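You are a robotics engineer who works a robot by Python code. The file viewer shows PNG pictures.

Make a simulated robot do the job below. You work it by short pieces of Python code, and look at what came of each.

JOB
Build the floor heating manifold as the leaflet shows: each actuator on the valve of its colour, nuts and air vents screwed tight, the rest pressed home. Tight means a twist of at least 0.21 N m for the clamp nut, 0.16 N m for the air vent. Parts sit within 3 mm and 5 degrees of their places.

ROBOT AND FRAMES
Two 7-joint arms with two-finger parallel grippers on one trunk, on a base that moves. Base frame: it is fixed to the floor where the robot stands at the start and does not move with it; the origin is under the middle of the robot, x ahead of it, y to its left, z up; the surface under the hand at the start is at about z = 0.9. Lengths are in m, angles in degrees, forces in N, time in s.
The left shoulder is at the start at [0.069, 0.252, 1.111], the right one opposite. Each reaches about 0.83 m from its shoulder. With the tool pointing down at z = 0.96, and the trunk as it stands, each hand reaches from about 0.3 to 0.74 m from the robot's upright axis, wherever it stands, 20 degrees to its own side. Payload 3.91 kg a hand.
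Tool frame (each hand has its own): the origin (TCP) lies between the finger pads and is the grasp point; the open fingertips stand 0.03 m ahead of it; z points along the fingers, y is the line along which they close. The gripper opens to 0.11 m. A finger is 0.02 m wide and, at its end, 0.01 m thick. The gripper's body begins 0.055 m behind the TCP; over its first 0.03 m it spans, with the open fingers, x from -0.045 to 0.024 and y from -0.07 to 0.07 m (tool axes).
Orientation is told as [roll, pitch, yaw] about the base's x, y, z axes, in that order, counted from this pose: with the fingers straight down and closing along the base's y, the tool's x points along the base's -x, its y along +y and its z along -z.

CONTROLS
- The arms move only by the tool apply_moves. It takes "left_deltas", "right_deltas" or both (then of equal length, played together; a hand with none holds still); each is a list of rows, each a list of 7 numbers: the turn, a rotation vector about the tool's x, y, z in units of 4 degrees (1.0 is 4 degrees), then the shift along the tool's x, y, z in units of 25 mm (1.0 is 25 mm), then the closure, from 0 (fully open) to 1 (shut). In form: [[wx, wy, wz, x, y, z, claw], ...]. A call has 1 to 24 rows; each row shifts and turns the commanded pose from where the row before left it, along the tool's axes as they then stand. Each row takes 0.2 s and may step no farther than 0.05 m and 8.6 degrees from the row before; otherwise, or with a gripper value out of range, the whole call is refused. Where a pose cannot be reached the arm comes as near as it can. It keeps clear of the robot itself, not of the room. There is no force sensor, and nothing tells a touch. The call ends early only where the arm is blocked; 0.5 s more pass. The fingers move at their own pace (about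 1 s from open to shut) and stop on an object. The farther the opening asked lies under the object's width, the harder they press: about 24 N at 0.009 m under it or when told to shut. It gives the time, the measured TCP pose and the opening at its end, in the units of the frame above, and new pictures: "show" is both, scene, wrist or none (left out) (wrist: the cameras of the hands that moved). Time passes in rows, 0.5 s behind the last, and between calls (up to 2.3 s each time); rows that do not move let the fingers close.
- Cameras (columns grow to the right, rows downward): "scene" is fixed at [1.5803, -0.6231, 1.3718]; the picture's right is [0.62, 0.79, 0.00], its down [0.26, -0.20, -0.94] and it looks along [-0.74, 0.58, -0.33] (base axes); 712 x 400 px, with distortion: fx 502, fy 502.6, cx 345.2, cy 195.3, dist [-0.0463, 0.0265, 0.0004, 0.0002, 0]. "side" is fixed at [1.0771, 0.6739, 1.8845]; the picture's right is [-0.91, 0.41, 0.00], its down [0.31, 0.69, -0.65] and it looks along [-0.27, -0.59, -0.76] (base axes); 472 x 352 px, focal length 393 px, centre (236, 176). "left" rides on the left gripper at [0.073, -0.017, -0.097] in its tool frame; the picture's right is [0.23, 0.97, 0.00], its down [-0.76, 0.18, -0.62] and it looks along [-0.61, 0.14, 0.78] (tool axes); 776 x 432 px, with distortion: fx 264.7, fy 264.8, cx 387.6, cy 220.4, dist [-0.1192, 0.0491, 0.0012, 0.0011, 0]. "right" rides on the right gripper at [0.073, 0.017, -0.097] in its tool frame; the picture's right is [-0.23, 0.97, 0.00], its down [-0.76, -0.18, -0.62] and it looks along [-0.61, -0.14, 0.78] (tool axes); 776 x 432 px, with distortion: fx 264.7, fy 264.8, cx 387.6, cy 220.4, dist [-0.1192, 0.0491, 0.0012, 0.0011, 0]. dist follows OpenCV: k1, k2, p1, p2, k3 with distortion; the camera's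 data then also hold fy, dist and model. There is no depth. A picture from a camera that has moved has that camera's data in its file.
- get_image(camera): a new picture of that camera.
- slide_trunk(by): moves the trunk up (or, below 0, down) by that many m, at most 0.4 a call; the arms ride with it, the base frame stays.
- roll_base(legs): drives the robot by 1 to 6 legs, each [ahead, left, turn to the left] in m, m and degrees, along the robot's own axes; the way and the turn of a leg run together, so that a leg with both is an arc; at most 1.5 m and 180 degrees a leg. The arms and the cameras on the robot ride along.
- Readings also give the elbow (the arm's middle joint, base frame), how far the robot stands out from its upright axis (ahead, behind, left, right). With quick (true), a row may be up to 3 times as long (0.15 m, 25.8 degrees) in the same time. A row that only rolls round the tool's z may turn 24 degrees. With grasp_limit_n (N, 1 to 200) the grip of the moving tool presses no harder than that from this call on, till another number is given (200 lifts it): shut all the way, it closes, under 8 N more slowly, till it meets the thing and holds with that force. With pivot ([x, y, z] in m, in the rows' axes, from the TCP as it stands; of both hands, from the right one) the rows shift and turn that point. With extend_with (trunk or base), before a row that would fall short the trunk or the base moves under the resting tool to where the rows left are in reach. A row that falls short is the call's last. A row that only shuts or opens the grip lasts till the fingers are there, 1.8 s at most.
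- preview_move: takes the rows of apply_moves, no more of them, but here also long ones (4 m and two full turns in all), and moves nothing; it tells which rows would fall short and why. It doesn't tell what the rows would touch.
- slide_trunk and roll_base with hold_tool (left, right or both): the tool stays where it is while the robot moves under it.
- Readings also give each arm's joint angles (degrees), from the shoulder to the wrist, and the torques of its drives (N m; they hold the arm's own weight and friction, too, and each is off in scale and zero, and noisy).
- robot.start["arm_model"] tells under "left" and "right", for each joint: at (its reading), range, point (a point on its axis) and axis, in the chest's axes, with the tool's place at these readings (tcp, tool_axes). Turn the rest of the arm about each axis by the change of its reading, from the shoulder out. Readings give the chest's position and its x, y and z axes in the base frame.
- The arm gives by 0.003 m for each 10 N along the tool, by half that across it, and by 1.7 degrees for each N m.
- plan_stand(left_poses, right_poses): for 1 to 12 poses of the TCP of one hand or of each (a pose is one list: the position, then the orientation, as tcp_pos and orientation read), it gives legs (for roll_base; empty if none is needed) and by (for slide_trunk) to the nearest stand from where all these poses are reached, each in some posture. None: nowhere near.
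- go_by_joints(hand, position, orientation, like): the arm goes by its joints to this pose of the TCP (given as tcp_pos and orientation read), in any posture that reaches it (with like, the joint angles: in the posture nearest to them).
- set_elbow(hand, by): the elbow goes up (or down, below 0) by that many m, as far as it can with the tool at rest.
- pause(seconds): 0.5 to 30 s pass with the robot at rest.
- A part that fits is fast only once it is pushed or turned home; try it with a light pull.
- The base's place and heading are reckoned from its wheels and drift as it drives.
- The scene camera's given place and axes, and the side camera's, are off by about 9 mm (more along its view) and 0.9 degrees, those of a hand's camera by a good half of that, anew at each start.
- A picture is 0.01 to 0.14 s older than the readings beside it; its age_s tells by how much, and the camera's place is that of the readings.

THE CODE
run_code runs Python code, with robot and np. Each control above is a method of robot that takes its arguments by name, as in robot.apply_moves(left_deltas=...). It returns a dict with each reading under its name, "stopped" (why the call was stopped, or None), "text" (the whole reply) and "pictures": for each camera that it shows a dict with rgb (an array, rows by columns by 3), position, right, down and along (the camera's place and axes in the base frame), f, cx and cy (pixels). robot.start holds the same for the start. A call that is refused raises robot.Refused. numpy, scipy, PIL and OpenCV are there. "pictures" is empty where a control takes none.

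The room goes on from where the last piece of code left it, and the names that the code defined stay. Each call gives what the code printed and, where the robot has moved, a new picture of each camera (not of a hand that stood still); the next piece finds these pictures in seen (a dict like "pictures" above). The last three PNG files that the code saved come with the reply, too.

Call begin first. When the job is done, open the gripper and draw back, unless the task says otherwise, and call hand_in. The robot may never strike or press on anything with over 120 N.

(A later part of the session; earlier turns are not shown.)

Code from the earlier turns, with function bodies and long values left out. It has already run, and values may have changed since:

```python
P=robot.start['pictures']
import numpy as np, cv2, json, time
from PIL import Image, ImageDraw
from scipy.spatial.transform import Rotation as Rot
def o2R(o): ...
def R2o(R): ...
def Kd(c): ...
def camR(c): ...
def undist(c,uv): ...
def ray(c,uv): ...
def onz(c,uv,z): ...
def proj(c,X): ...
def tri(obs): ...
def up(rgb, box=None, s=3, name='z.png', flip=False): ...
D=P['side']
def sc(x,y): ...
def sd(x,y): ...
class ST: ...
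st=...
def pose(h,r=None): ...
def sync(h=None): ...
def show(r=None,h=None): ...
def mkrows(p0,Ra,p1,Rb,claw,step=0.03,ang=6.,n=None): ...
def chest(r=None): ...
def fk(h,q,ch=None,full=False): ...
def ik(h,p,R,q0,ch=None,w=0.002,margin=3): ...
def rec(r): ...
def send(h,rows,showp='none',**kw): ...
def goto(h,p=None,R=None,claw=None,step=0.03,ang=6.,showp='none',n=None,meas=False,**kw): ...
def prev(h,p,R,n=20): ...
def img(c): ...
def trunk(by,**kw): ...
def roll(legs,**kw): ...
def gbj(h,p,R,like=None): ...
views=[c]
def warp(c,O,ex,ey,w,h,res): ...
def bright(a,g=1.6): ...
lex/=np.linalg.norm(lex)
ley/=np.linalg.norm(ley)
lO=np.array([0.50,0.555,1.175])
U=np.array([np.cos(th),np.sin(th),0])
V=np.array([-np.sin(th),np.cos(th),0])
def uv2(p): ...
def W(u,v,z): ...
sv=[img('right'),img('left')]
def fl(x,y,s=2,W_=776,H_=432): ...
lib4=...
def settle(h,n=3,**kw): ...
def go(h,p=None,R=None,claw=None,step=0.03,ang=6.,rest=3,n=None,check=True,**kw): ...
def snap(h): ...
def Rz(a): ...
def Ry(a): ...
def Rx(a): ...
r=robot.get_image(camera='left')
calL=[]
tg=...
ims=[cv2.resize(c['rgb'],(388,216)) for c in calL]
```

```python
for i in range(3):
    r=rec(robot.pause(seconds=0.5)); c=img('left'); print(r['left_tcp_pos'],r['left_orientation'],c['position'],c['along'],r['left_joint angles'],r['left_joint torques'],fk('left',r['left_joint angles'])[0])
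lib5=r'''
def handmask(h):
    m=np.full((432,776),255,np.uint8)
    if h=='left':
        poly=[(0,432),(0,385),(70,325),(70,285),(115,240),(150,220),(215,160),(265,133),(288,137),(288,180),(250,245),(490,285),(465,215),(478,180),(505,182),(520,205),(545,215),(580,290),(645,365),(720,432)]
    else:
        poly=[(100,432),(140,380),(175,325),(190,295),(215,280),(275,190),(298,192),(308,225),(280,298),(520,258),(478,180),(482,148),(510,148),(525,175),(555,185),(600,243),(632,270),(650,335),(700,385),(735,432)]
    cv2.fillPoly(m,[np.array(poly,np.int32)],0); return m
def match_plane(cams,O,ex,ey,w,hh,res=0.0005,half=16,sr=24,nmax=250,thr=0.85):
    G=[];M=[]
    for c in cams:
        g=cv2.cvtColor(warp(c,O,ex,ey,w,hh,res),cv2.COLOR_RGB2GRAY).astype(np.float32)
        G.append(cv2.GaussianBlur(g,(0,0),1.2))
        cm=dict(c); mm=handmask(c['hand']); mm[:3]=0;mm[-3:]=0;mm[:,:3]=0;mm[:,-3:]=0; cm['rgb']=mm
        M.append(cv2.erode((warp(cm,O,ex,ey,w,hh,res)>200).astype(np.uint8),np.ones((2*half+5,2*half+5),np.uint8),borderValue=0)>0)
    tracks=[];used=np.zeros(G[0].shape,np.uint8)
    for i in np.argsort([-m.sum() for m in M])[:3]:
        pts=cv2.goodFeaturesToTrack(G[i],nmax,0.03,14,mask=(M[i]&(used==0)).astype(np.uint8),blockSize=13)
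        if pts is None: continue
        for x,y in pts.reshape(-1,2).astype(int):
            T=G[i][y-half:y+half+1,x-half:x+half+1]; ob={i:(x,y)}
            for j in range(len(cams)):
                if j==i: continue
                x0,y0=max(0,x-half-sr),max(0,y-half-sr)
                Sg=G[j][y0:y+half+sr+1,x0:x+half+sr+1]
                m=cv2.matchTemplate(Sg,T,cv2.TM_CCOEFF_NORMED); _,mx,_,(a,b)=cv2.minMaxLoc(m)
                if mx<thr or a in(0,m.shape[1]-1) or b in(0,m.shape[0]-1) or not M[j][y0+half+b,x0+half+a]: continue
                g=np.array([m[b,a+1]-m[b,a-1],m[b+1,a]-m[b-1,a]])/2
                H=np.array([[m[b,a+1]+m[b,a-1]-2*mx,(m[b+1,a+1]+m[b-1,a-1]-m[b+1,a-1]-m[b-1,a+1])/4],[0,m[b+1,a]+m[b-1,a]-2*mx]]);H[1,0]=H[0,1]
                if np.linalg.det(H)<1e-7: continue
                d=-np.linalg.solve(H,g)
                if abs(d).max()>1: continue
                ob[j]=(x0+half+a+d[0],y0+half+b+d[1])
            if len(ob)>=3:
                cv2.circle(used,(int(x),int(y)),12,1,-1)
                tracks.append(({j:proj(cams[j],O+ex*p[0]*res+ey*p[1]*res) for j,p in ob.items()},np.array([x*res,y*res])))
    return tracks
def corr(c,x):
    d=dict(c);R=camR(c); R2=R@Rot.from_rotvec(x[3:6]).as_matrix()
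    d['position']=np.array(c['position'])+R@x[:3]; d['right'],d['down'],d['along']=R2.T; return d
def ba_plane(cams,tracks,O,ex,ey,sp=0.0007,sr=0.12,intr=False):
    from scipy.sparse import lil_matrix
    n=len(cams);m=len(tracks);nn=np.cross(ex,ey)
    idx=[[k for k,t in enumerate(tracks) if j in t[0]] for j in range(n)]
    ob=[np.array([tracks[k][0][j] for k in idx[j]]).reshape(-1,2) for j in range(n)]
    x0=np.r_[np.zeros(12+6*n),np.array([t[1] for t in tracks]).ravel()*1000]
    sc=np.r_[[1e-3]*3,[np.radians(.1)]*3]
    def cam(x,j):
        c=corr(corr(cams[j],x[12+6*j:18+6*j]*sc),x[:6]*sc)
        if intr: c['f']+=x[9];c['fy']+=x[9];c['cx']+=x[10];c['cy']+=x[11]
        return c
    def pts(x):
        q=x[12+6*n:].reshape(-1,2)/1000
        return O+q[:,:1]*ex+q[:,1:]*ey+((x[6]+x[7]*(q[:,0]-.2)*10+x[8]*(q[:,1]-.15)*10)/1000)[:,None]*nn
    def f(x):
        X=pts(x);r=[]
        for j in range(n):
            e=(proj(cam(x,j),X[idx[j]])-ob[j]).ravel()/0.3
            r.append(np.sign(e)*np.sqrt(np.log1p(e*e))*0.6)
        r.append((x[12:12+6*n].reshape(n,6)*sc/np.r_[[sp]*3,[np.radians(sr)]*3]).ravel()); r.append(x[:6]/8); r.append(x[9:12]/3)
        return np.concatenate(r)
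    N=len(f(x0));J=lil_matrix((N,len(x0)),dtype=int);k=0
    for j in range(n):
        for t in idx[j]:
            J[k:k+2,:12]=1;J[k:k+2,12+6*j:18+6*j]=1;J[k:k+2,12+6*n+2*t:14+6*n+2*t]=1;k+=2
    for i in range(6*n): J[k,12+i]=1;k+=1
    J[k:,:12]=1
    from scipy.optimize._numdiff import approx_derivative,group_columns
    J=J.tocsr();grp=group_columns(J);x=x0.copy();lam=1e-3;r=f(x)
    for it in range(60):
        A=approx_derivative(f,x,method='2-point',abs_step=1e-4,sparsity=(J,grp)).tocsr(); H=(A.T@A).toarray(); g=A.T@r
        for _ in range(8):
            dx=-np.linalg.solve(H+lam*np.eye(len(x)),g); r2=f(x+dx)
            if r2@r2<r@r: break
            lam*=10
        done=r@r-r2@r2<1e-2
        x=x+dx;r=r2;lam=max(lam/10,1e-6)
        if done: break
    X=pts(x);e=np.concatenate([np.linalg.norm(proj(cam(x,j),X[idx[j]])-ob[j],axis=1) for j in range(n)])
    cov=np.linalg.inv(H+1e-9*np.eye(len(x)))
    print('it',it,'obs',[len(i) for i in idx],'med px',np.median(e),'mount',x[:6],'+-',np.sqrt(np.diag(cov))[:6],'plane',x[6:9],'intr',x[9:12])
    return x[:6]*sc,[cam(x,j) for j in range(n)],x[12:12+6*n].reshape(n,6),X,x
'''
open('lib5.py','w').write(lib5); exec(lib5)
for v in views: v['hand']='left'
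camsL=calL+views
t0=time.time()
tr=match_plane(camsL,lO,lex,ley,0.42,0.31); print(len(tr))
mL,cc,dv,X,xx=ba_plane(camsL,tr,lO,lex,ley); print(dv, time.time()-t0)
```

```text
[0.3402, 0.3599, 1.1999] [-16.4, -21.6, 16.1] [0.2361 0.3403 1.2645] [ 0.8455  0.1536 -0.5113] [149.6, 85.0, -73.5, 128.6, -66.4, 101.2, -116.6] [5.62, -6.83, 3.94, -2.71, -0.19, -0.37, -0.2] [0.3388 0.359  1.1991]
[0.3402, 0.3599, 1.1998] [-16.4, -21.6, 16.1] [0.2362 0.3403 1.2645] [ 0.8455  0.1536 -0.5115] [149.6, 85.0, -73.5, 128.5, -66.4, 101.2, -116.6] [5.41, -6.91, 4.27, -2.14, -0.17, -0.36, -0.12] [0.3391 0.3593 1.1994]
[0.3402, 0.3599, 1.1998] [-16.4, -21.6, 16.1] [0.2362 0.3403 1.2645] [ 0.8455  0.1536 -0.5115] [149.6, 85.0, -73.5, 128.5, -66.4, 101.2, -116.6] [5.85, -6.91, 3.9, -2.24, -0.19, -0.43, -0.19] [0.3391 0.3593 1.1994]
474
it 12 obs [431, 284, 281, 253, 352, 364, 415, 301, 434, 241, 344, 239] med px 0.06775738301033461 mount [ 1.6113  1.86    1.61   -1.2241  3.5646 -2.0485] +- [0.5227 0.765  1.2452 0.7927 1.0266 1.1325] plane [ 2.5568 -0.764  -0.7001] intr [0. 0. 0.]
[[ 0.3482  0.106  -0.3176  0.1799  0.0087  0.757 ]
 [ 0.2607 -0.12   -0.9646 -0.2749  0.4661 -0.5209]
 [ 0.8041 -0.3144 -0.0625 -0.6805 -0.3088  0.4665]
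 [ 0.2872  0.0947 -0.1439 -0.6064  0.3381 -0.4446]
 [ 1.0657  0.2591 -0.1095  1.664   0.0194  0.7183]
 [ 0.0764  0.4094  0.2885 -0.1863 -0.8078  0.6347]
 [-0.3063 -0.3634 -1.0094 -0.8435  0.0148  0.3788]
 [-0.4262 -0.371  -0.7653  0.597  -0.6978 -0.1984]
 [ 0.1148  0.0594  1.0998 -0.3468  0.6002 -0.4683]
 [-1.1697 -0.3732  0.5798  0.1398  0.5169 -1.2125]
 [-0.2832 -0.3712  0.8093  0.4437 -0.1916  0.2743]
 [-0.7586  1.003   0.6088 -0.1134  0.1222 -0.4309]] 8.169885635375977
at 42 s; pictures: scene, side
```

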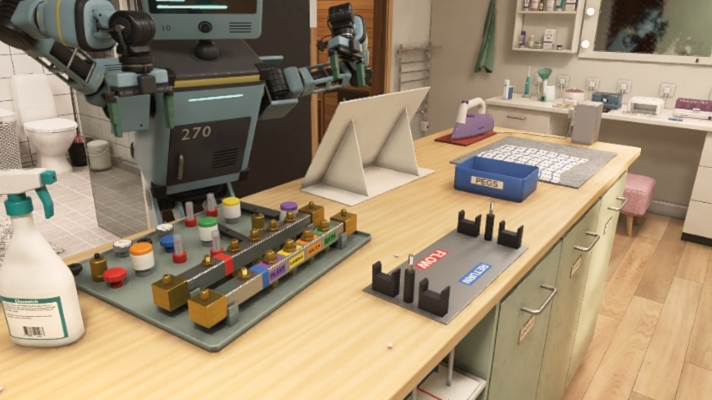

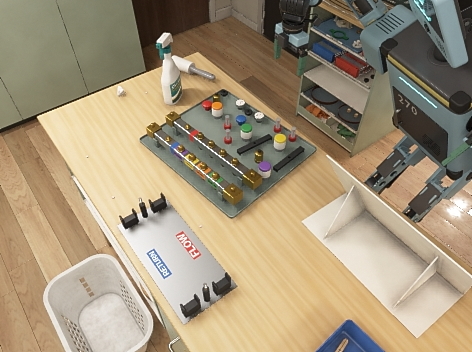

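```python
nomR={'left':np.array([[0.23,0.97,0],[-0.76,0.18,-0.62],[-0.61,0.14,0.78]]).T}
Rm_=Rot.from_matrix([c['tcp'][1].T@camR(c) for c in calL]).mean().as_matrix(); tm_=np.mean([c['tcp'][1].T@(c['position']-c['tcp'][0]) for c in calL],0)
print(Rm_.T,tm_)
tgs=[t for i,t in enumerate(tg) if i not in (2,8)]
E={k:[] for k in ('tcp','cam','cmd','fk')}
for c,d,t in zip(calL,dv,tgs):
    ct=corr(c,d*np.r_[[1e-3]*3,[np.radians(.1)]*3]); Rt=camR(ct)@Rm_.T; pt=ct['position']-Rt@tm_
    Rc=camR(c)@Rm_.T
    for k,(p,R) in dict(tcp=c['tcp'],cam=(c['position']-Rc@tm_,Rc),cmd=(np.array(t[0]),o2R(t[1])@Rz(t[2])),fk=fk('left',c['q'])).items():
        E[k].append(np.r_[(p-pt)*1000,np.degrees(Rot.from_matrix(R@Rt.T).as_rotvec())])
for k in E: print(k,'mean',np.mean(E[k],0),'sd',np.std(E[k],0))
print(np.array(E['cmd']));print(np.array(E['tcp']))
```

```text
[[ 0.2278  0.9737 -0.    ]
 [-0.7619  0.1782 -0.6228]
 [-0.6064  0.1418  0.7824]] [ 0.0726 -0.0176 -0.0969]
tcp mean [ 0.3217 -0.0084 -0.0064 -0.0223 -0.0021  0.0126] sd [0.7106 0.4752 0.6894 0.0707 0.0573 0.0446]
cam mean [ 0.2789 -0.1975 -0.0198 -0.0218 -0.0081  0.0138] sd [0.5576 0.4534 0.3982 0.0417 0.0581 0.0681]
cmd mean [-0.1005 -0.8973  0.4714  0.0678  0.1247 -0.1081] sd [0.5973 1.0568 1.1565 0.0649 0.1341 0.1008]
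fk mean [-0.5341  0.489  -0.6764 -0.0351  0.0295  0.0248] sd [0.2247 0.2372 1.1828 0.0313 0.0751 0.0471]
[[-0.2492 -2.052  -2.0763  0.1248 -0.1304  0.0031]
 [-1.3312 -0.8319  0.5209 -0.05   -0.0551 -0.0278]
 [ 0.6745 -0.9999  0.5279  0.0248  0.1845  0.0429]
 [ 0.4199 -0.192   2.1866 -0.0202  0.1779 -0.0701]
 [-0.327  -0.9439  1.9768  0.09    0.2418 -0.3004]
 [ 0.0241 -2.4917  0.4619  0.0956  0.3312 -0.1224]
 [-0.6745 -1.8427  0.0638  0.1594  0.1162 -0.1501]
 [ 0.0362  0.4887  0.5145  0.1047  0.1555 -0.1915]
 [ 0.5223  0.7896  0.0661  0.0814  0.1005 -0.1571]]
[[ 0.1508 -0.152  -0.8763 -0.0632 -0.0305  0.035 ]
 [-0.0312  0.1681 -0.6791 -0.1165 -0.008   0.0395]
 [ 0.9745  0.6001 -0.3721  0.0203 -0.0029  0.0098]
 [ 1.7199 -0.292  -0.5134 -0.1044 -0.0589 -0.0186]
 [-0.827  -0.1439  0.6768  0.091  -0.0579  0.0998]
 [ 0.4241 -0.9917  1.4619 -0.0771  0.1308 -0.0231]
 [-0.3745 -0.1427 -0.0362 -0.0397  0.0159 -0.0678]
 [ 0.1362  0.1887  0.2145  0.0646 -0.0502  0.03  ]
 [ 0.7223  0.6896  0.0661  0.024   0.0431  0.0087]]
at 42 s; pictures: none, as the robot has not moved
```

```python
MOUNT={'left':mL,'right':np.zeros(6)}
for p,o in [([0.25,0.42,1.15],[-20,25,0]),([0.25,0.42,1.15],[0,0,-80])]: print(prev('left',p,o))
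go('left',[0.27,0.42,1.15],[-15,15,-40]); show(h='left')
c=corr(snap('left'),mL); cb=c
o=warp(c,np.array([0.6,0.6,0.15]),np.array([0,-1.,0]),np.array([-1.,0,0]),1.2,1.2,0.0015)
for k in range(0,13): cv2.line(o,(int(k*.1/.0015),0),(int(k*.1/.0015),800),(255,255,0) if k!=6 else (255,0,0),1);cv2.line(o,(0,int(k*.1/.0015)),(800,int(k*.1/.0015)),(255,255,0) if k!=6 else (255,0,0),1)
Image.fromarray(o).save('a.png')
```

```text
left hand would fall short: row 13, 14, 15, 16, 17, 18, 19, 20 (row 13: joint 1, 6 at its end (1 is at the shoulder); short by 0.006 m and 2.0 degrees; another posture of the arm reaches the last pose; with extend_with the robot looks for a place from which the rows are in reach)
left hand would fall short: row 13, 14, 15, 16, 17, 18, 19, 20 (row 13: joint 6, 7 at its end (1 is at the shoulder); short by 0.007 m and 7.0 degrees; another posture of the arm reaches the last pose; with extend_with the robot looks for a place from which the rows are in reach)
Traceback (most recent call last):
  File "code14", line 4, in <module>
    go('left',[0.27,0.42,1.15],[-15,15,-40]); show(h='left')
    ~~^^^^^^^^^^^^^^^^^^^^^^^^^^^^^^^^^^^^^^
RuntimeError: left hand would fall short: row 7, 8, 9, 10, 11 (row 7: joint 1, 6 at its end (1 is at the shoulder); short by 0.008 m and 5.0 degrees; another posture of the arm reaches the last pose; with extend_with the robot looks for a place from which the rows are in reach)
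at 42 s; pictures: scene, side
```

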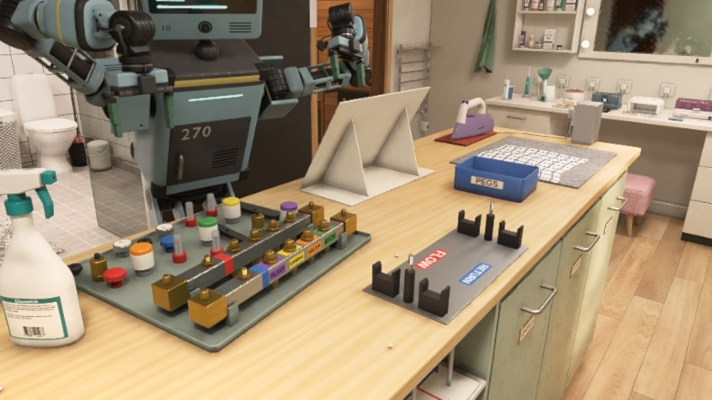

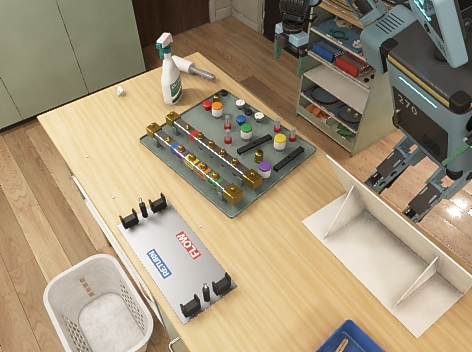

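```python
trunk(0.10)
for p,o in [([0.28,-0.40,1.2],[15,20,40]),([0.30,-0.30,1.2],[0,30,0]),([0.3,-0.3,1.2],[0,0,150]),([0.2,-0.45,1.15],[0,0,90])]: print(prev('right',p,o))
go('right',[0.30,-0.42,1.15],[0,0,60]); go('right',[0.22,-0.45,1.12],[0,0,120]); show(h='right')
c=snap('right'); cb=c
def gridview(c,z,name='a.png',cx=0,cy=0,half=0.6,res=0.0015):
    o=warp(c,np.array([cx+half,cy+half,z]),np.array([0,-1.,0]),np.array([-1.,0,0]),2*half,2*half,res); n=int(round(2*half/.1))
    for k in range(0,n+1):
        col=(255,255,0) if k!=n//2 else (255,0,0); t=int(k*.1/res)
        cv2.line(o,(t,0),(t,o.shape[0]),col,1);cv2.line(o,(0,t),(o.shape[0],t),col,1)
    Image.fromarray(o).save(name)
gridview(c,0.15)
```

```text
every row is in reach
every row is in reach
every row is in reach
every row is in reach
right pos [0.2188, -0.4505, 1.1224] ori [-0.1, -0.2, 120.1] w 0.11 q [-28.0, 70.8, 61.3, 136.8, 95.6, -115.9, -86.9] elb [-0.0277, -0.575, 1.1758]
at 49 s; pictures: scene, right, left, side, a.png
```

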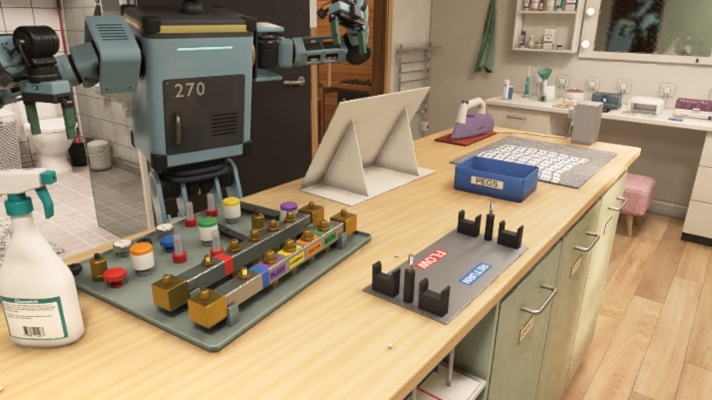

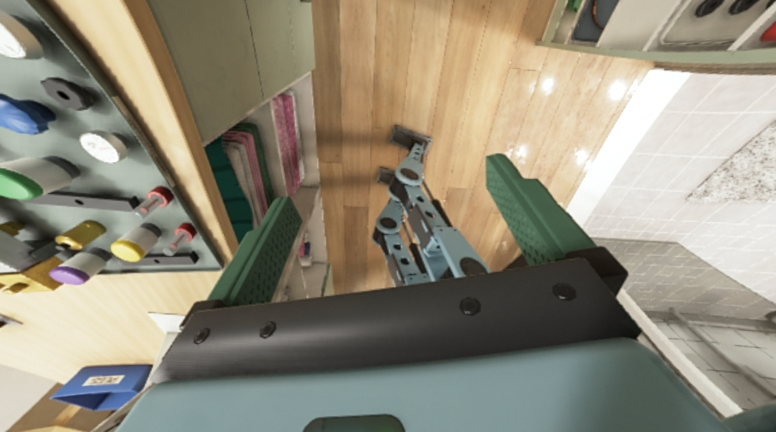

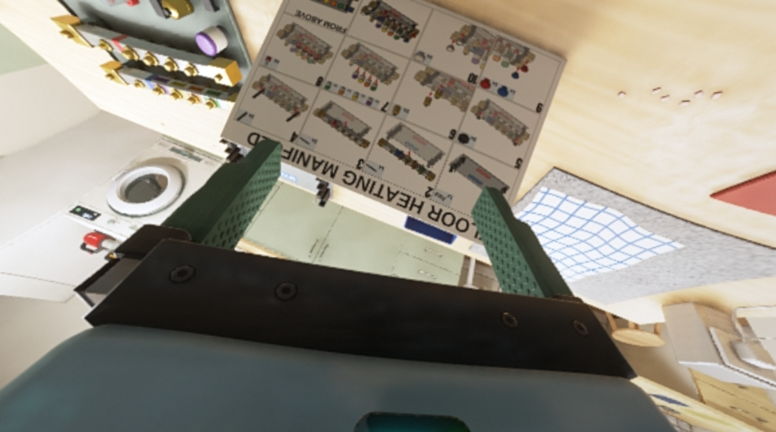

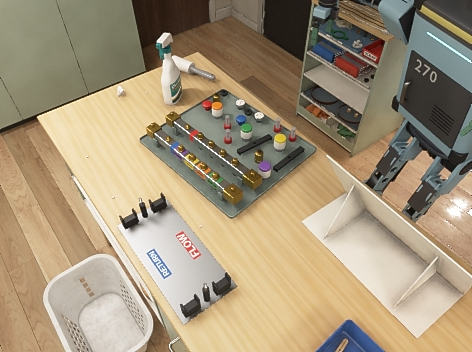

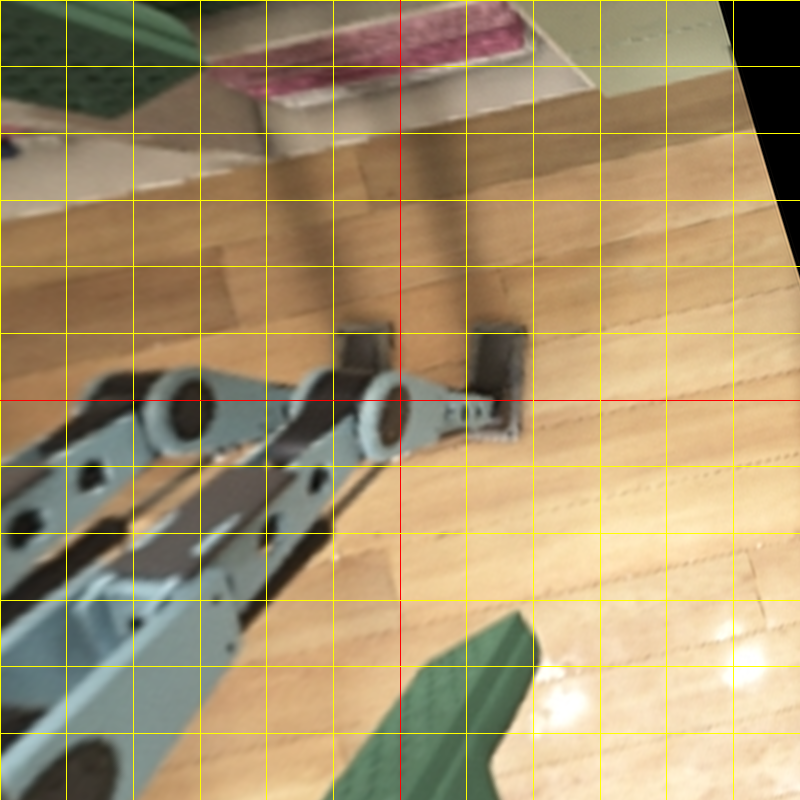

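```python
go('right',[0.30,-0.42,1.18],[0,0,60]); go('right',[0.38,-0.30,1.28],[0,0,0]); show(h='right')
go('left',[0.33,0.36,1.32],[0,-15,10]); show(h='left')
def basepose(): return np.array(st.r['robot x, y, heading'],float)
def leg_to(x,y,hd):
    b=basepose(); a=np.radians(b[2]); d=np.array([x-b[0],y-b[1]])
    return [float(d[0]*np.cos(a)+d[1]*np.sin(a)),float(-d[0]*np.sin(a)+d[1]*np.cos(a)),float((hd-b[2]+180)%360-180)]
p=W(-0.04,0.45,0); l=leg_to(p[0],p[1],13.5); print(l)
roll([[l[0],l[1],0],[0,0,l[2]]]); show(); print(uv2(basepose()))
```

```text
right pos [0.3783, -0.3, 1.2862] ori [0.2, 0.1, 0.3] w 0.11 q [-27.7, 126.6, 62.0, 106.1, 122.6, -97.9, 47.0] elb [0.1564, -0.5009, 1.4177]
left pos [0.3285, 0.3592, 1.3226] ori [-0.1, -15.3, 10.3] w 0.1097 q [130.2, 70.1, -74.4, 118.1, -71.6, 115.6, -117.8] elb [0.1301, 0.5561, 1.3294]
[-0.1446452105510645, 0.4284286496247182, 13.5]
left pos [0.0948, 0.8492, 1.3211] ori [-0.1, -15.2, 23.5] w 0.1097 q [130.1, 70.2, -74.3, 118.2, -71.6, 115.6, -117.8] elb [-0.145, 0.9947, 1.3275]
right pos [0.2945, 0.2208, 1.285] ori [0.0, 0.1, 13.0] w 0.11 q [-28.0, 126.4, 62.8, 106.2, 122.4, -98.4, 47.8] elb [0.1256, -0.0284, 1.416]
base [-0.146, 0.4246, 13.2] trunk [-0.503, 0.011] chest [-0.15, 0.4225, 1.2536] out [0.432, 0.28, 0.627, 0.582]
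[-0.0428  0.447 ]
at 61 s; pictures: scene, right, left, side
```

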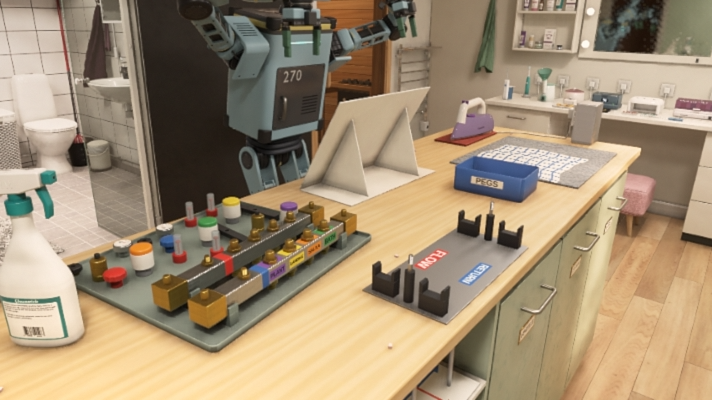

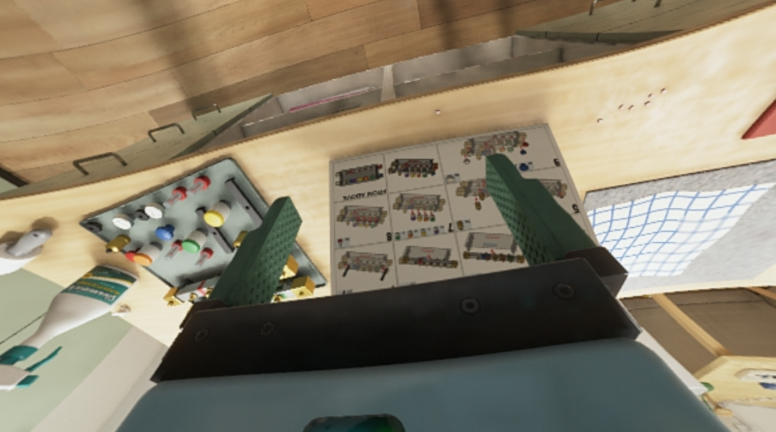

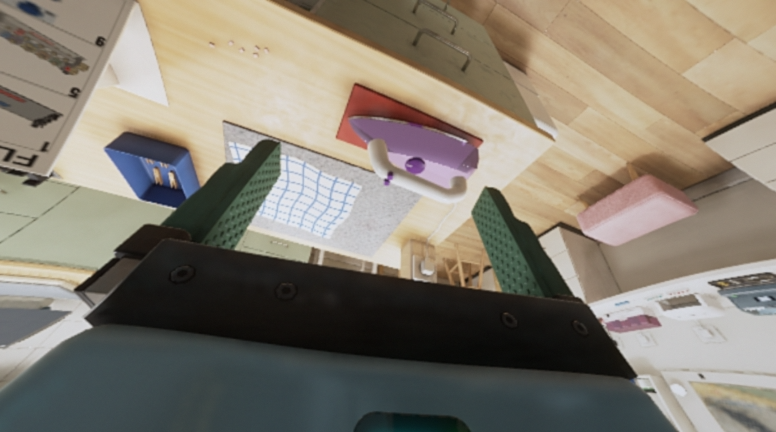

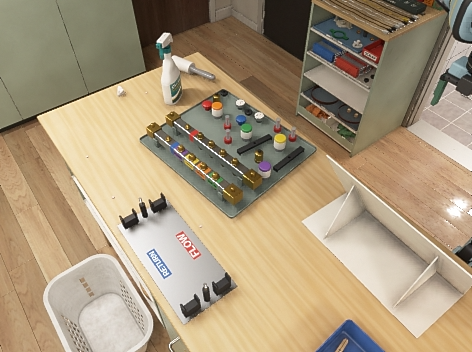

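```python
c=corr(seen['left'],mL)
for uv in [(705,139),(648,174),(578,212),(697,212),(558,225),(557,140)]: print(uv,uv2(onz(c,uv,0.0)),uv2(onz(c,uv,0.45)))
calR=[]
tgR=[([0.38,0.33,1.17],[0,-20,20],0),([0.38,0.33,1.14],[0,-25,20],40),([0.38,0.33,1.13],[0,-30,20],80),([0.38,0.33,1.13],[0,-30,20],120),([0.38,0.33,1.14],[0,-25,20],-35),([0.38,0.33,1.13],[0,-30,20],-75),([0.38,0.33,1.13],[0,-30,20],-110),
([0.36,0.42,1.12],[-25,-25,20],0),([0.40,0.24,1.12],[20,-30,20],0),([0.42,0.33,1.18],[0,-3,20],0),([0.36,0.33,1.08],[0,-50,20],0),([0.38,0.33,1.10],[0,-15,20],15),([0.34,0.30,1.2],[0,-25,20],-15)]
for p,o,s in tgR:
    try: go('right',p,o2R(o)@Rz(s),rest=5)
    except RuntimeError as e: print('skip',p,o,s,str(e)[:150]); continue
    c=snap('right'); c['chest']=chest(); c['cmd']=st.cmd['right']; calR.append(c)
    print(st.err[0]*1000,st.err[1],c['q'],c['chest'][0])
tr=match_plane(calR,lO+0.0025*np.cross(lex,ley),lex,ley,0.42,0.31,sr=30); print(len(tr))
mR,cc,dvR,X,xx=ba_plane(calR,tr,lO+0.0025*np.cross(lex,ley),lex,ley,sp=0.0006,sr=0.07); print(dvR)
```

```text
(705, 139) [0.3216 2.8016] [0.2824 2.1482]
(648, 174) [0.6106 2.8398] [0.4783 2.1742]
(578, 212) [1.1166 2.7974] [0.8213 2.1454]
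(697, 212) [0.6906 3.6059] [0.5325 2.6935]
(558, 225) [1.3222 2.8054] [0.9607 2.1508]
(557, 140) [0.7003 2.043 ] [0.5391 1.634 ]
[-0.7  0.3  0.3] [ 0.2107 -0.0299 -0.0314] [-44.7, 137.4, 60.0, 108.2, 97.3, -66.4, 54.5] [-0.152   0.4228  1.2561]
[ 0.   0.9 -0.6] [ 0.0087 -0.015   0.0996] [-43.8, 136.6, 56.0, 113.7, 88.1, -60.1, 102.0] [-0.1487  0.4227  1.253 ]
[-0.6 -0.6  0.4] [ 0.1484  0.1057 -0.084 ] [-46.2, 134.3, 56.4, 117.5, 78.7, -58.3, 147.8] [-0.1502  0.423   1.2542]
skip [0.38, 0.33, 1.13] [0, -30, 20] 120 right hand would fall short: row 6, 7 (row 6: joint 1, 7 at its end (1 is at the shoulder); short by 0.001 m and 5.0 degrees; another posture of the a
[ 1.5  0.8 -0.6] [ 0.195  -0.1514  0.3015] [-41.4, 137.3, 53.1, 114.0, 89.1, -57.9, 26.7] [-0.1491  0.4227  1.2508]
[-1.   2.   0.1] [ 0.0704 -0.0439  0.1575] [-40.9, 136.7, 50.5, 118.0, 80.1, -54.2, -5.8] [-0.1493  0.4227  1.2511]
[-1.1  0.1 -1.2] [ 0.1684 -0.1424  0.2421] [-38.3, 137.7, 47.8, 118.3, 81.1, -52.2, -40.7] [-0.1468  0.4246  1.2515]
skip [0.36, 0.42, 1.12] [-25, -25, 20] 0 right hand would fall short: row 12, 13, 14, 15, 16, 17, 18, 19 (row 12: joint 1, 2 at its end (1 is at the shoulder); short by 0.004 m and 3.0 degree
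[ 0.3  0.7 -0.4] [ 0.0343 -0.0939  0.1   ] [-40.0, 115.1, 45.9, 111.0, 105.9, -42.2, 24.3] [-0.148   0.4237  1.2516]
[-1.5  0.9  0.9] [-0.0596 -0.1281 -0.0053] [-49.5, 146.7, 63.2, 83.8, 114.2, -82.2, 36.7] [-0.1488  0.4235  1.2533]
[0.7 0.3 0.5] [ 0.1375 -0.3756  0.2   ] [-54.3, 131.0, 49.9, 131.9, 32.1, -59.1, 99.3] [-0.1493  0.4235  1.2538]
[ 0.3 -1.1 -1.3] [ 0.2502 -0.3036  0.1629] [-48.0, 140.3, 53.3, 107.5, 96.6, -60.2, 70.0] [-0.1493  0.4235  1.2538]
[-0.5  0.6 -1.5] [ 0.0506 -0.0958  0.4222] [-35.1, 129.6, 57.1, 120.4, 94.7, -66.5, 43.6] [-0.1515  0.4231  1.2562]
504
it 21 obs [455, 311, 336, 351, 279, 317, 396, 431, 388, 295, 475] med px 0.07260945516676268 mount [ 0.591  -3.3727 -1.016   3.0991  1.811  -3.8702] +- [0.299  0.7023 1.4218 0.3434 0.6595 0.8373] plane [ 5.5255 -0.4897 -0.7345] intr [0. 0. 0.]
[[ 0.3906  0.4374  0.7667 -0.0709  0.1561 -0.3325]
 [ 0.2523  0.2005  0.2565  0.2764  0.5532  0.3039]
 [ 0.1437 -0.5714 -0.6345  0.092   0.3039 -0.3113]
 [ 0.1321  0.4035 -0.4962 -0.2645 -0.2849 -0.3014]
 [-0.1775  0.2596 -0.5758 -0.738   0.2044 -0.0711]
 [ 0.3949  0.1704 -0.4632  0.0552  0.3683  0.0943]
 [-0.0678 -0.1571  0.7748  0.0986  0.3098 -0.0764]
 [-0.378  -0.1726  0.2913  0.2539 -0.4247  0.3021]
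 [-0.2063  0.1591 -0.4429 -0.1492 -0.318  -0.1782]
 [-1.0497 -0.7999  0.4215  0.4715 -0.4947  0.6045]
 [ 0.5698  0.0486  0.0933 -0.0014 -0.3595 -0.0636]]
at 94 s; pictures: scene, right, side
```

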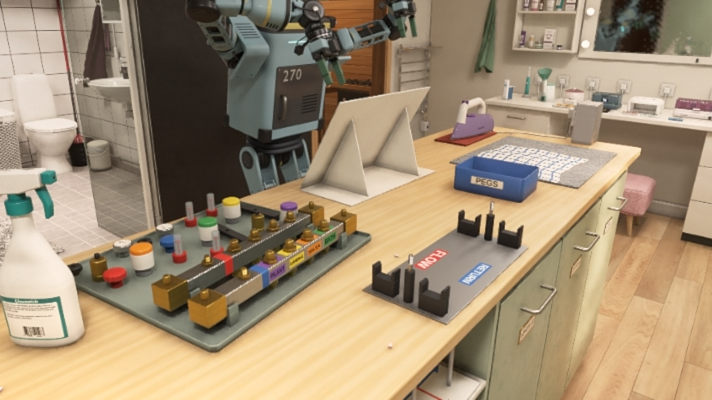

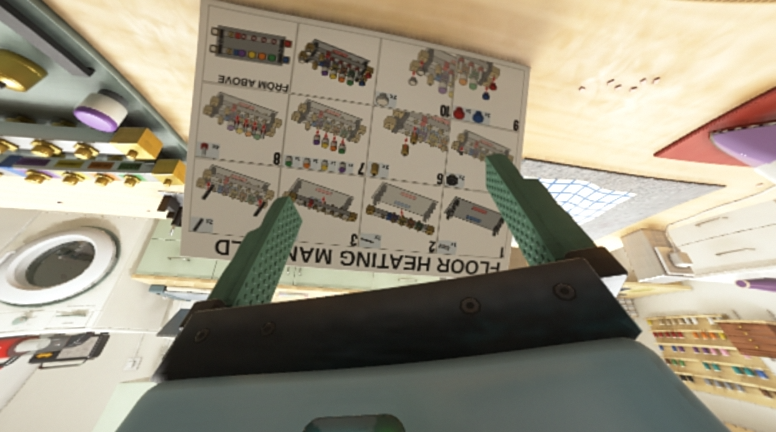

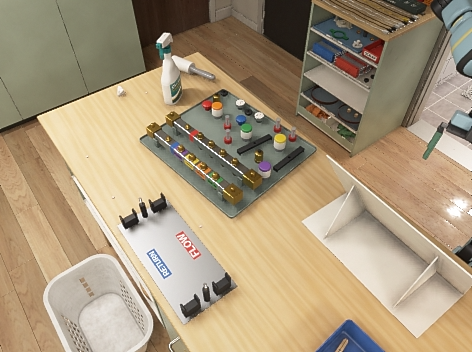

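```python
MOUNT={'left':mL,'right':mR}
def nomcam(h,cs):
    R=Rot.from_matrix([c['tcp'][1].T@camR(c) for c in cs]).mean().as_matrix(); t=np.mean([c['tcp'][1].T@(c['position']-c['tcp'][0]) for c in cs],0); return R,t
RL,tL=nomcam('left',calL);RR_,tR=nomcam('right',calR); print(RL.T,tL,RR_.T,tR)
Rn=np.array([[0.2285,0.9735,0],[-0.7616,0.1788,-0.6229],[-0.6064,0.1423,0.7823]]).T
NOM={'left':(RL,np.array([0.0728,-0.0173,-0.097])),'right':(RR_,np.array([0.0728,0.0173,-0.097]))}
def toolcam(h,rgb=None):
    R,t=NOM[h]; c=dict(P[h]); c['position']=t; c['right'],c['down'],c['along']=R.T; c['rgb']=rgb; return corr(c,MOUNT[h])
go('right',[0.30,0.22,1.28],[0,-5,13.5])
fing={'left':[],'right':[]}
for cl in (0.,0.35,0.7,1.0):
    r=rec(robot.apply_moves(left_deltas=[[0,0,0,0,0,0,cl]]*5,right_deltas=[[0,0,0,0,0,0,cl]]*5,show='wrist'))
    for h in fing: fing[h].append((r[h+'_gripper_width'],r['pictures'][h]['rgb'])); st.claw[h]=cl
for h,nm in (('left','a.png'),('right','b.png')):
    out=[]
    for w,rgb in fing[h]:
        c=toolcam(h); box=(240,120,560,250); s=5
        im=up(bright(rgb,1.3),box,s,None); d=ImageDraw.Draw(im)
        for sy in (-1,1):
            for x in (-.01,0,.01):
                for z in (0.03,0.0):
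                    u=(proj(c,[x,sy*w/2,z])+.5-box[:2])*s; d.ellipse([u[0]-3,u[1]-3,u[0]+3,u[1]+3],fill='red')
        out.append(np.array(im)); print(h,w)
    Image.fromarray(np.vstack([out[0],out[2]])).save(nm)
```

```text
[[ 0.2278  0.9737 -0.    ]
 [-0.7619  0.1782 -0.6228]
 [-0.6064  0.1418  0.7824]] [ 0.0726 -0.0176 -0.0969] [[-0.2277  0.9737  0.0002]
 [-0.7618 -0.178  -0.6229]
 [-0.6065 -0.142   0.7823]] [ 0.0728  0.0175 -0.0968]
left 0.1097
left 0.0722
left 0.033
left 0.0
right 0.11
right 0.0721
right 0.033
right 0.0002
at 101 s; pictures: scene, right, left, side, a.png, b.png
```

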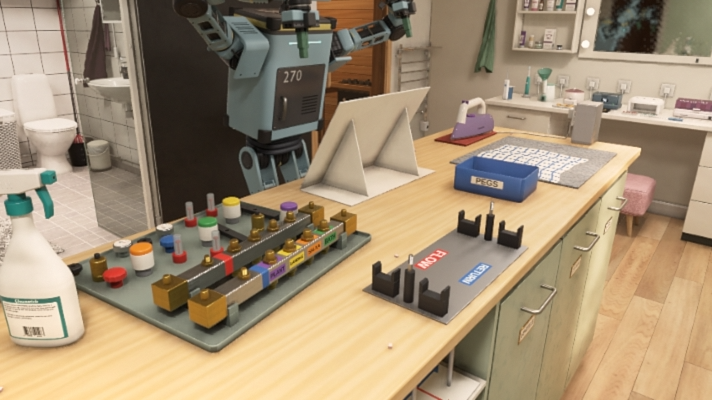

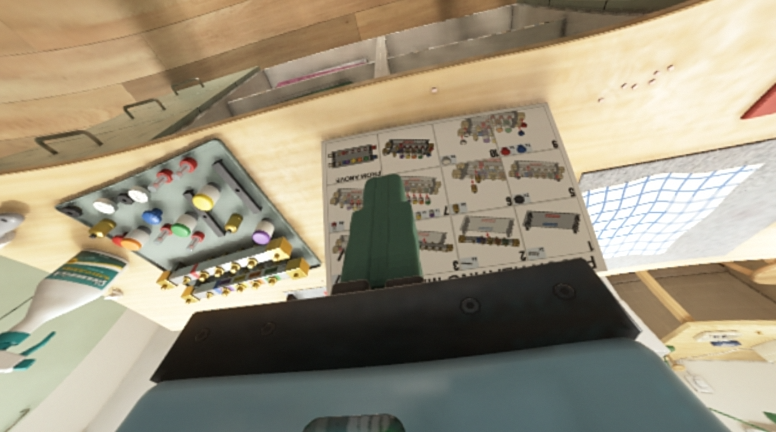

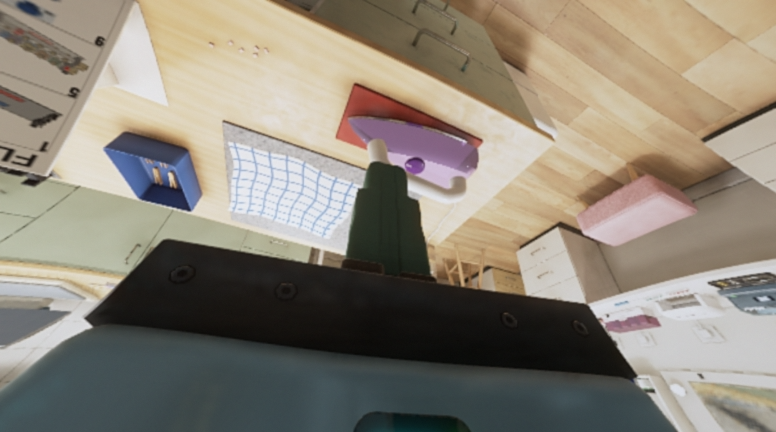

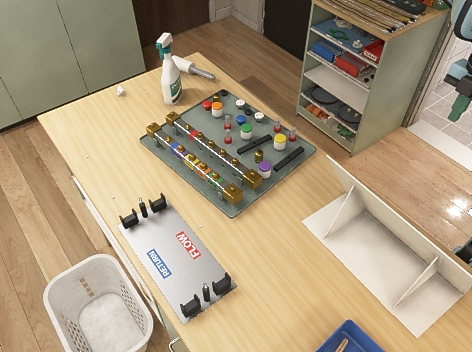

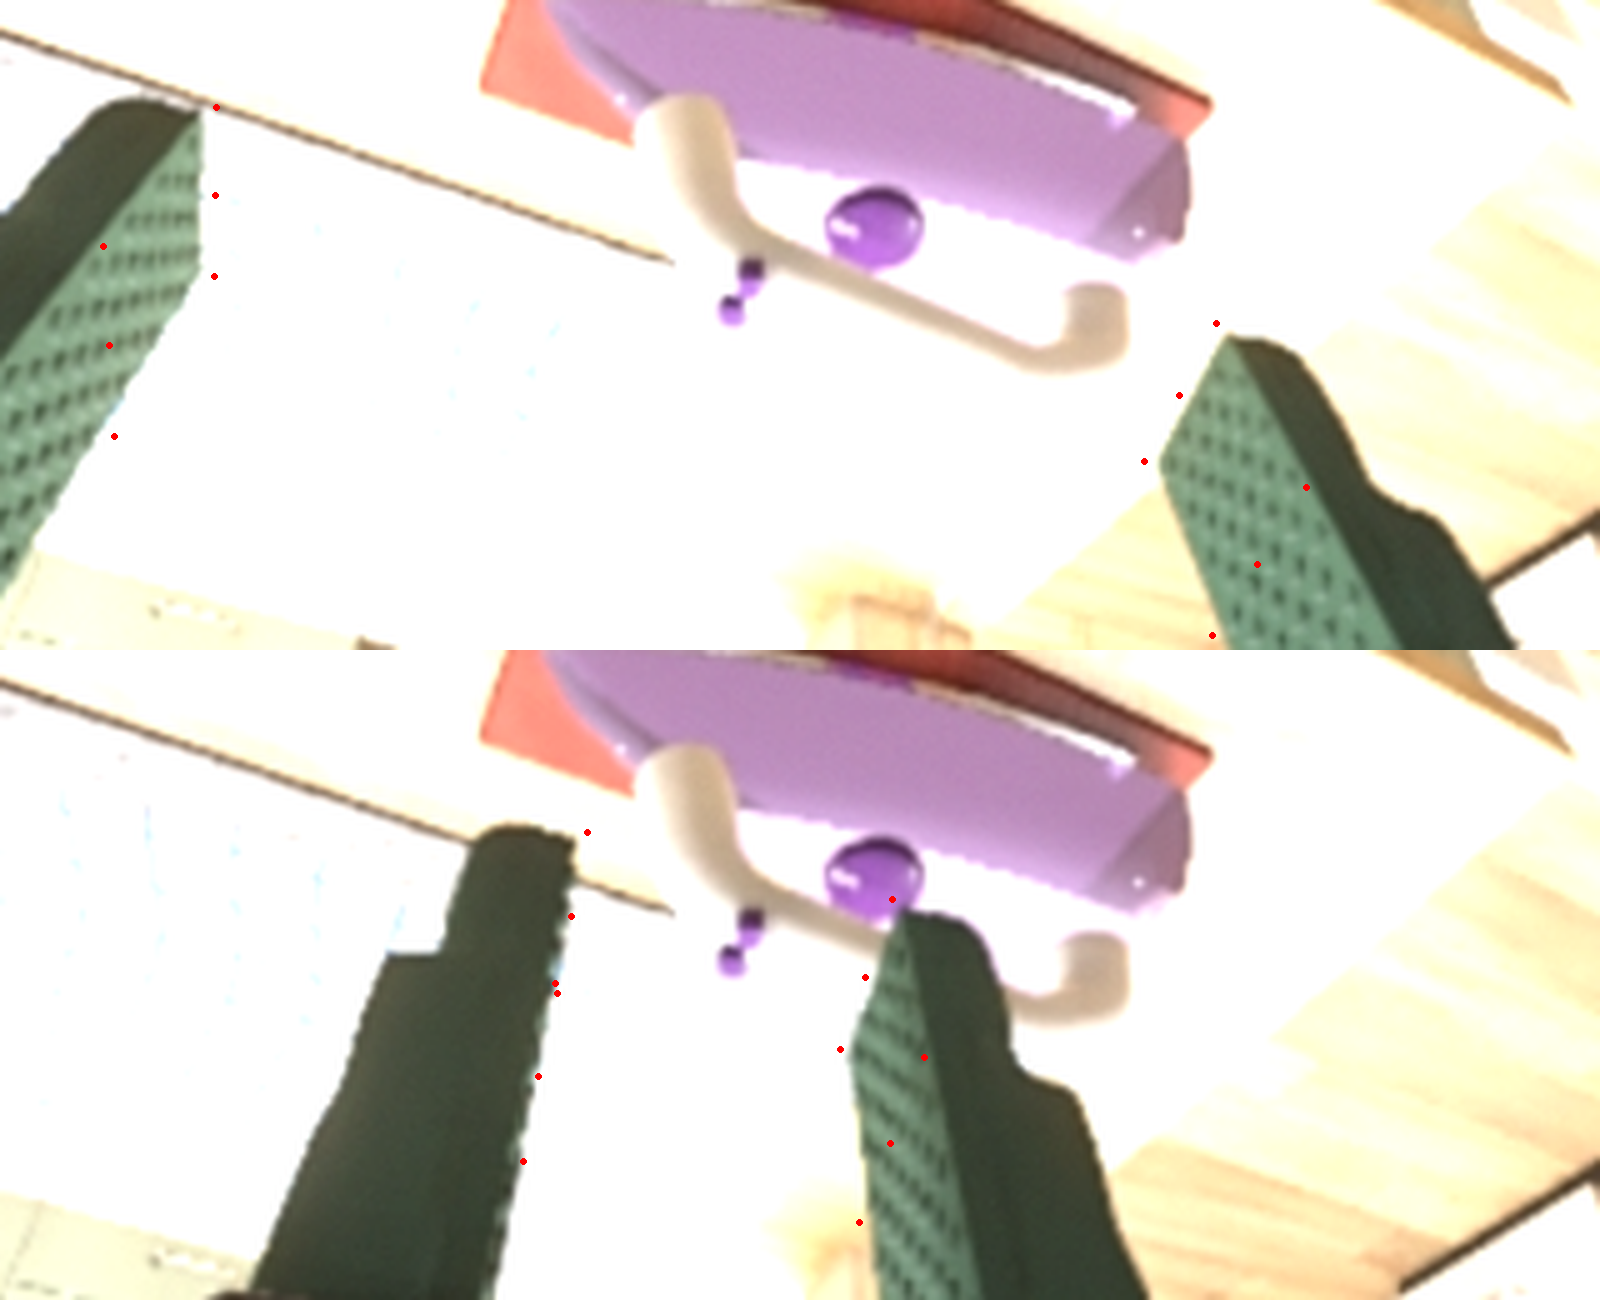

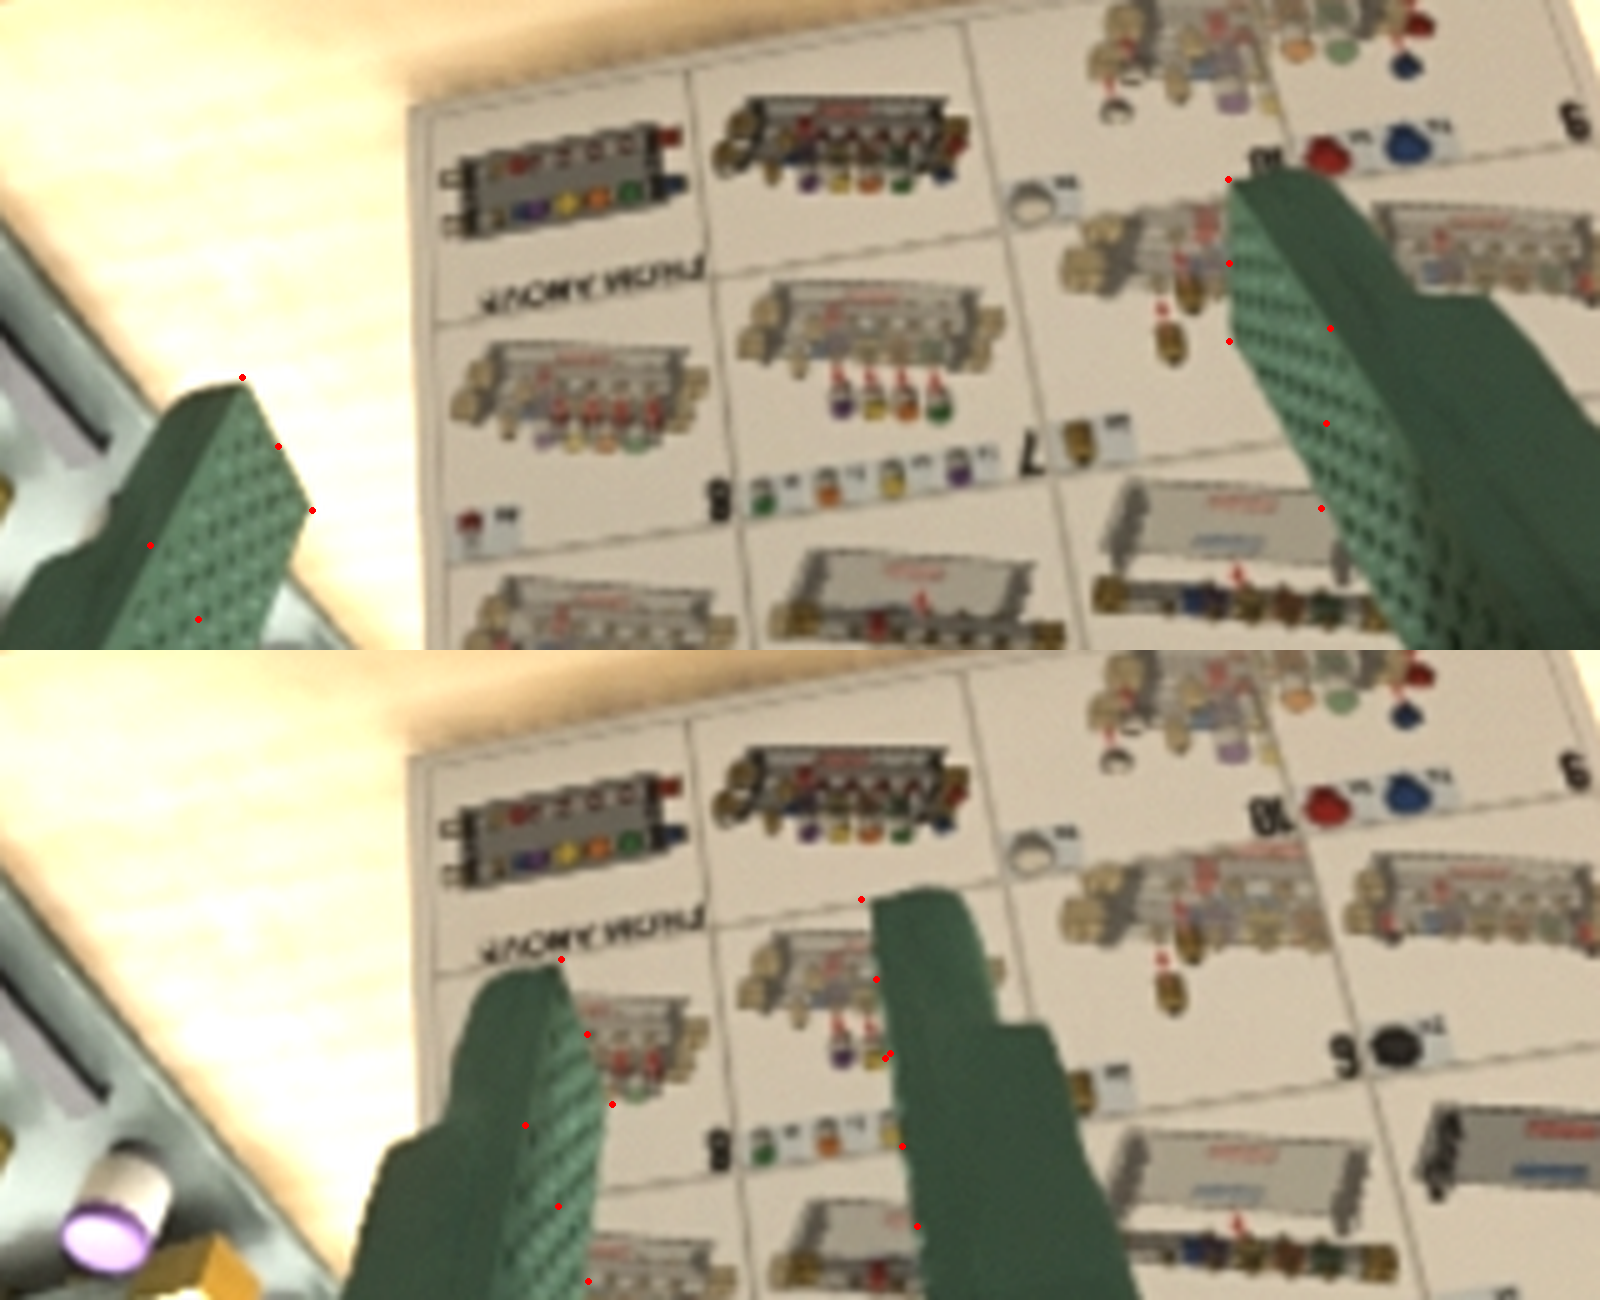

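```python
lib6=r'''
def rel(a,l,z):
    b=basepose(); return np.array([b[0],b[1],0])+Rz(b[2])@np.array([a,l,z])
def look(h):
    """picture with the averaged pose and the calibrated mount"""
    r=rec(robot.pause(seconds=0.5))
    c=snap(h); Rn,tn=NOM[h]
    Rc=camR(c)@Rn.T; pc=c['position']-Rc@tn; pt,Rt=c['tcp']
    R=Rot.from_matrix([Rc,Rt]).mean(weights=[.55,.45]).as_matrix(); p=.55*pc+.45*pt
    c['tcp']=(p,R); c['position']=p+R@tn; c['right'],c['down'],c['along']=(R@Rn).T
    c['chest']=chest(); c['base']=basepose(); c['cmd']=st.cmd[h]
    return corr(c,MOUNT[h])
def grip(h,claw,n=2,**kw):
    r=send(h,[[0,0,0,0,0,0,claw]]*n,**kw); return r[h+'_gripper_width']
def cw(w): return float(np.clip(1-w/0.11,0,1))
def drive(u,v,hd):
    p=W(u,v,0); l=leg_to(p[0],p[1],13.5+hd); legs=[]
    if np.hypot(l[0],l[1])>0.004: legs.append([l[0],l[1],0.])
    if abs(l[2])>0.5: legs.append([0.,0.,l[2]])
    if legs: roll(legs)
    b=basepose(); print('base uv',uv2(b),'hd',b[2]-13.5)
def topview(c,z,u0,v0,hu,hv,res=0.0004):
    return warp(c,W(u0+hu,v0+hv,z),-V,-U,2*hv,2*hu,res)
'''
open('lib6.py','w').write(lib6); exec(lib6)
NOM={'left':(RL,np.array([0.0727,0.-0.0175,-0.0969])),'right':(RR_,np.array([0.0727,0.0175,-0.0969]))}
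rec(robot.apply_moves(left_deltas=[[0,0,0,0,0,0,0]]*2,right_deltas=[[0,0,0,0,0,0,0]]*2,show='none')); st.claw={'left':0.,'right':0.}
go('left',rel(0.30,0.36,1.42),[0,-25,23.5])
drive(0.08,-0.14,0); trunk(-0.12); show()
sur=[]
for (u,v,z,yw) in [(0.56,-0.30,1.10,0),(0.56,-0.48,1.10,0),(0.66,-0.36,1.12,0)]:
    go('right',W(u,v,z),[0,0,13.5+yw]); sur.append(look('right')); show(h='right')
for c,n in zip(sur,'abc'): up(c['rgb'],(120,0,660,300),3,n+'.png',flip=True)
```

```text
base uv [ 0.0765 -0.1529] hd -0.1999999999999993
left pos [0.3905, 0.3112, 1.2059] ori [2.8, -9.4, 22.9] w 0.1099 q [168.1, 67.3, -96.4, 113.4, -64.7, 115.2, -121.1] elb [0.1499, 0.4465, 1.2362]
right pos [0.5539, -0.3287, 1.1603] ori [0.1, -5.3, 14.2] w 0.1097 q [15.5, 127.0, 40.0, 118.5, 128.8, -86.9, 45.6] elb [0.3622, -0.5874, 1.3242]
base [0.1101, -0.1311, 13.3] trunk [-0.384, 0.13] chest [0.1589, -0.1165, 1.1297] out [0.424, 0.297, 0.617, 0.586]
right pos [0.6173, -0.1623, 1.0974] ori [0.0, 0.0, 13.5] w 0.1097 q [-28.0, 146.7, 74.5, 99.3, 118.0, -89.7, 62.1] elb [0.5155, -0.4543, 1.2764]
right pos [0.6561, -0.336, 1.0984] ori [0.0, 0.0, 13.5] w 0.1097 q [-25.0, 123.4, 70.2, 101.1, 111.4, -97.7, 42.4] elb [0.4628, -0.5724, 1.2351]
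Traceback (most recent call last):
  File "code19", line 33, in <module>
    go('right',W(u,v,z),[0,0,13.5+yw]); sur.append(look('right')); show(h='right')
    ~~^^^^^^^^^^^^^^^^^^^^^^^^^^^^^^^^
RuntimeError: right hand would fall short: row 6 (row 6: joint 2 at its end (1 is at the shoulder); short by 0.013 m and 0.0 degrees; another posture of the arm reaches the last pose; with extend_with the robot looks for a place from which the rows are in reach)
at 117 s; pictures: scene, right, left, side
```

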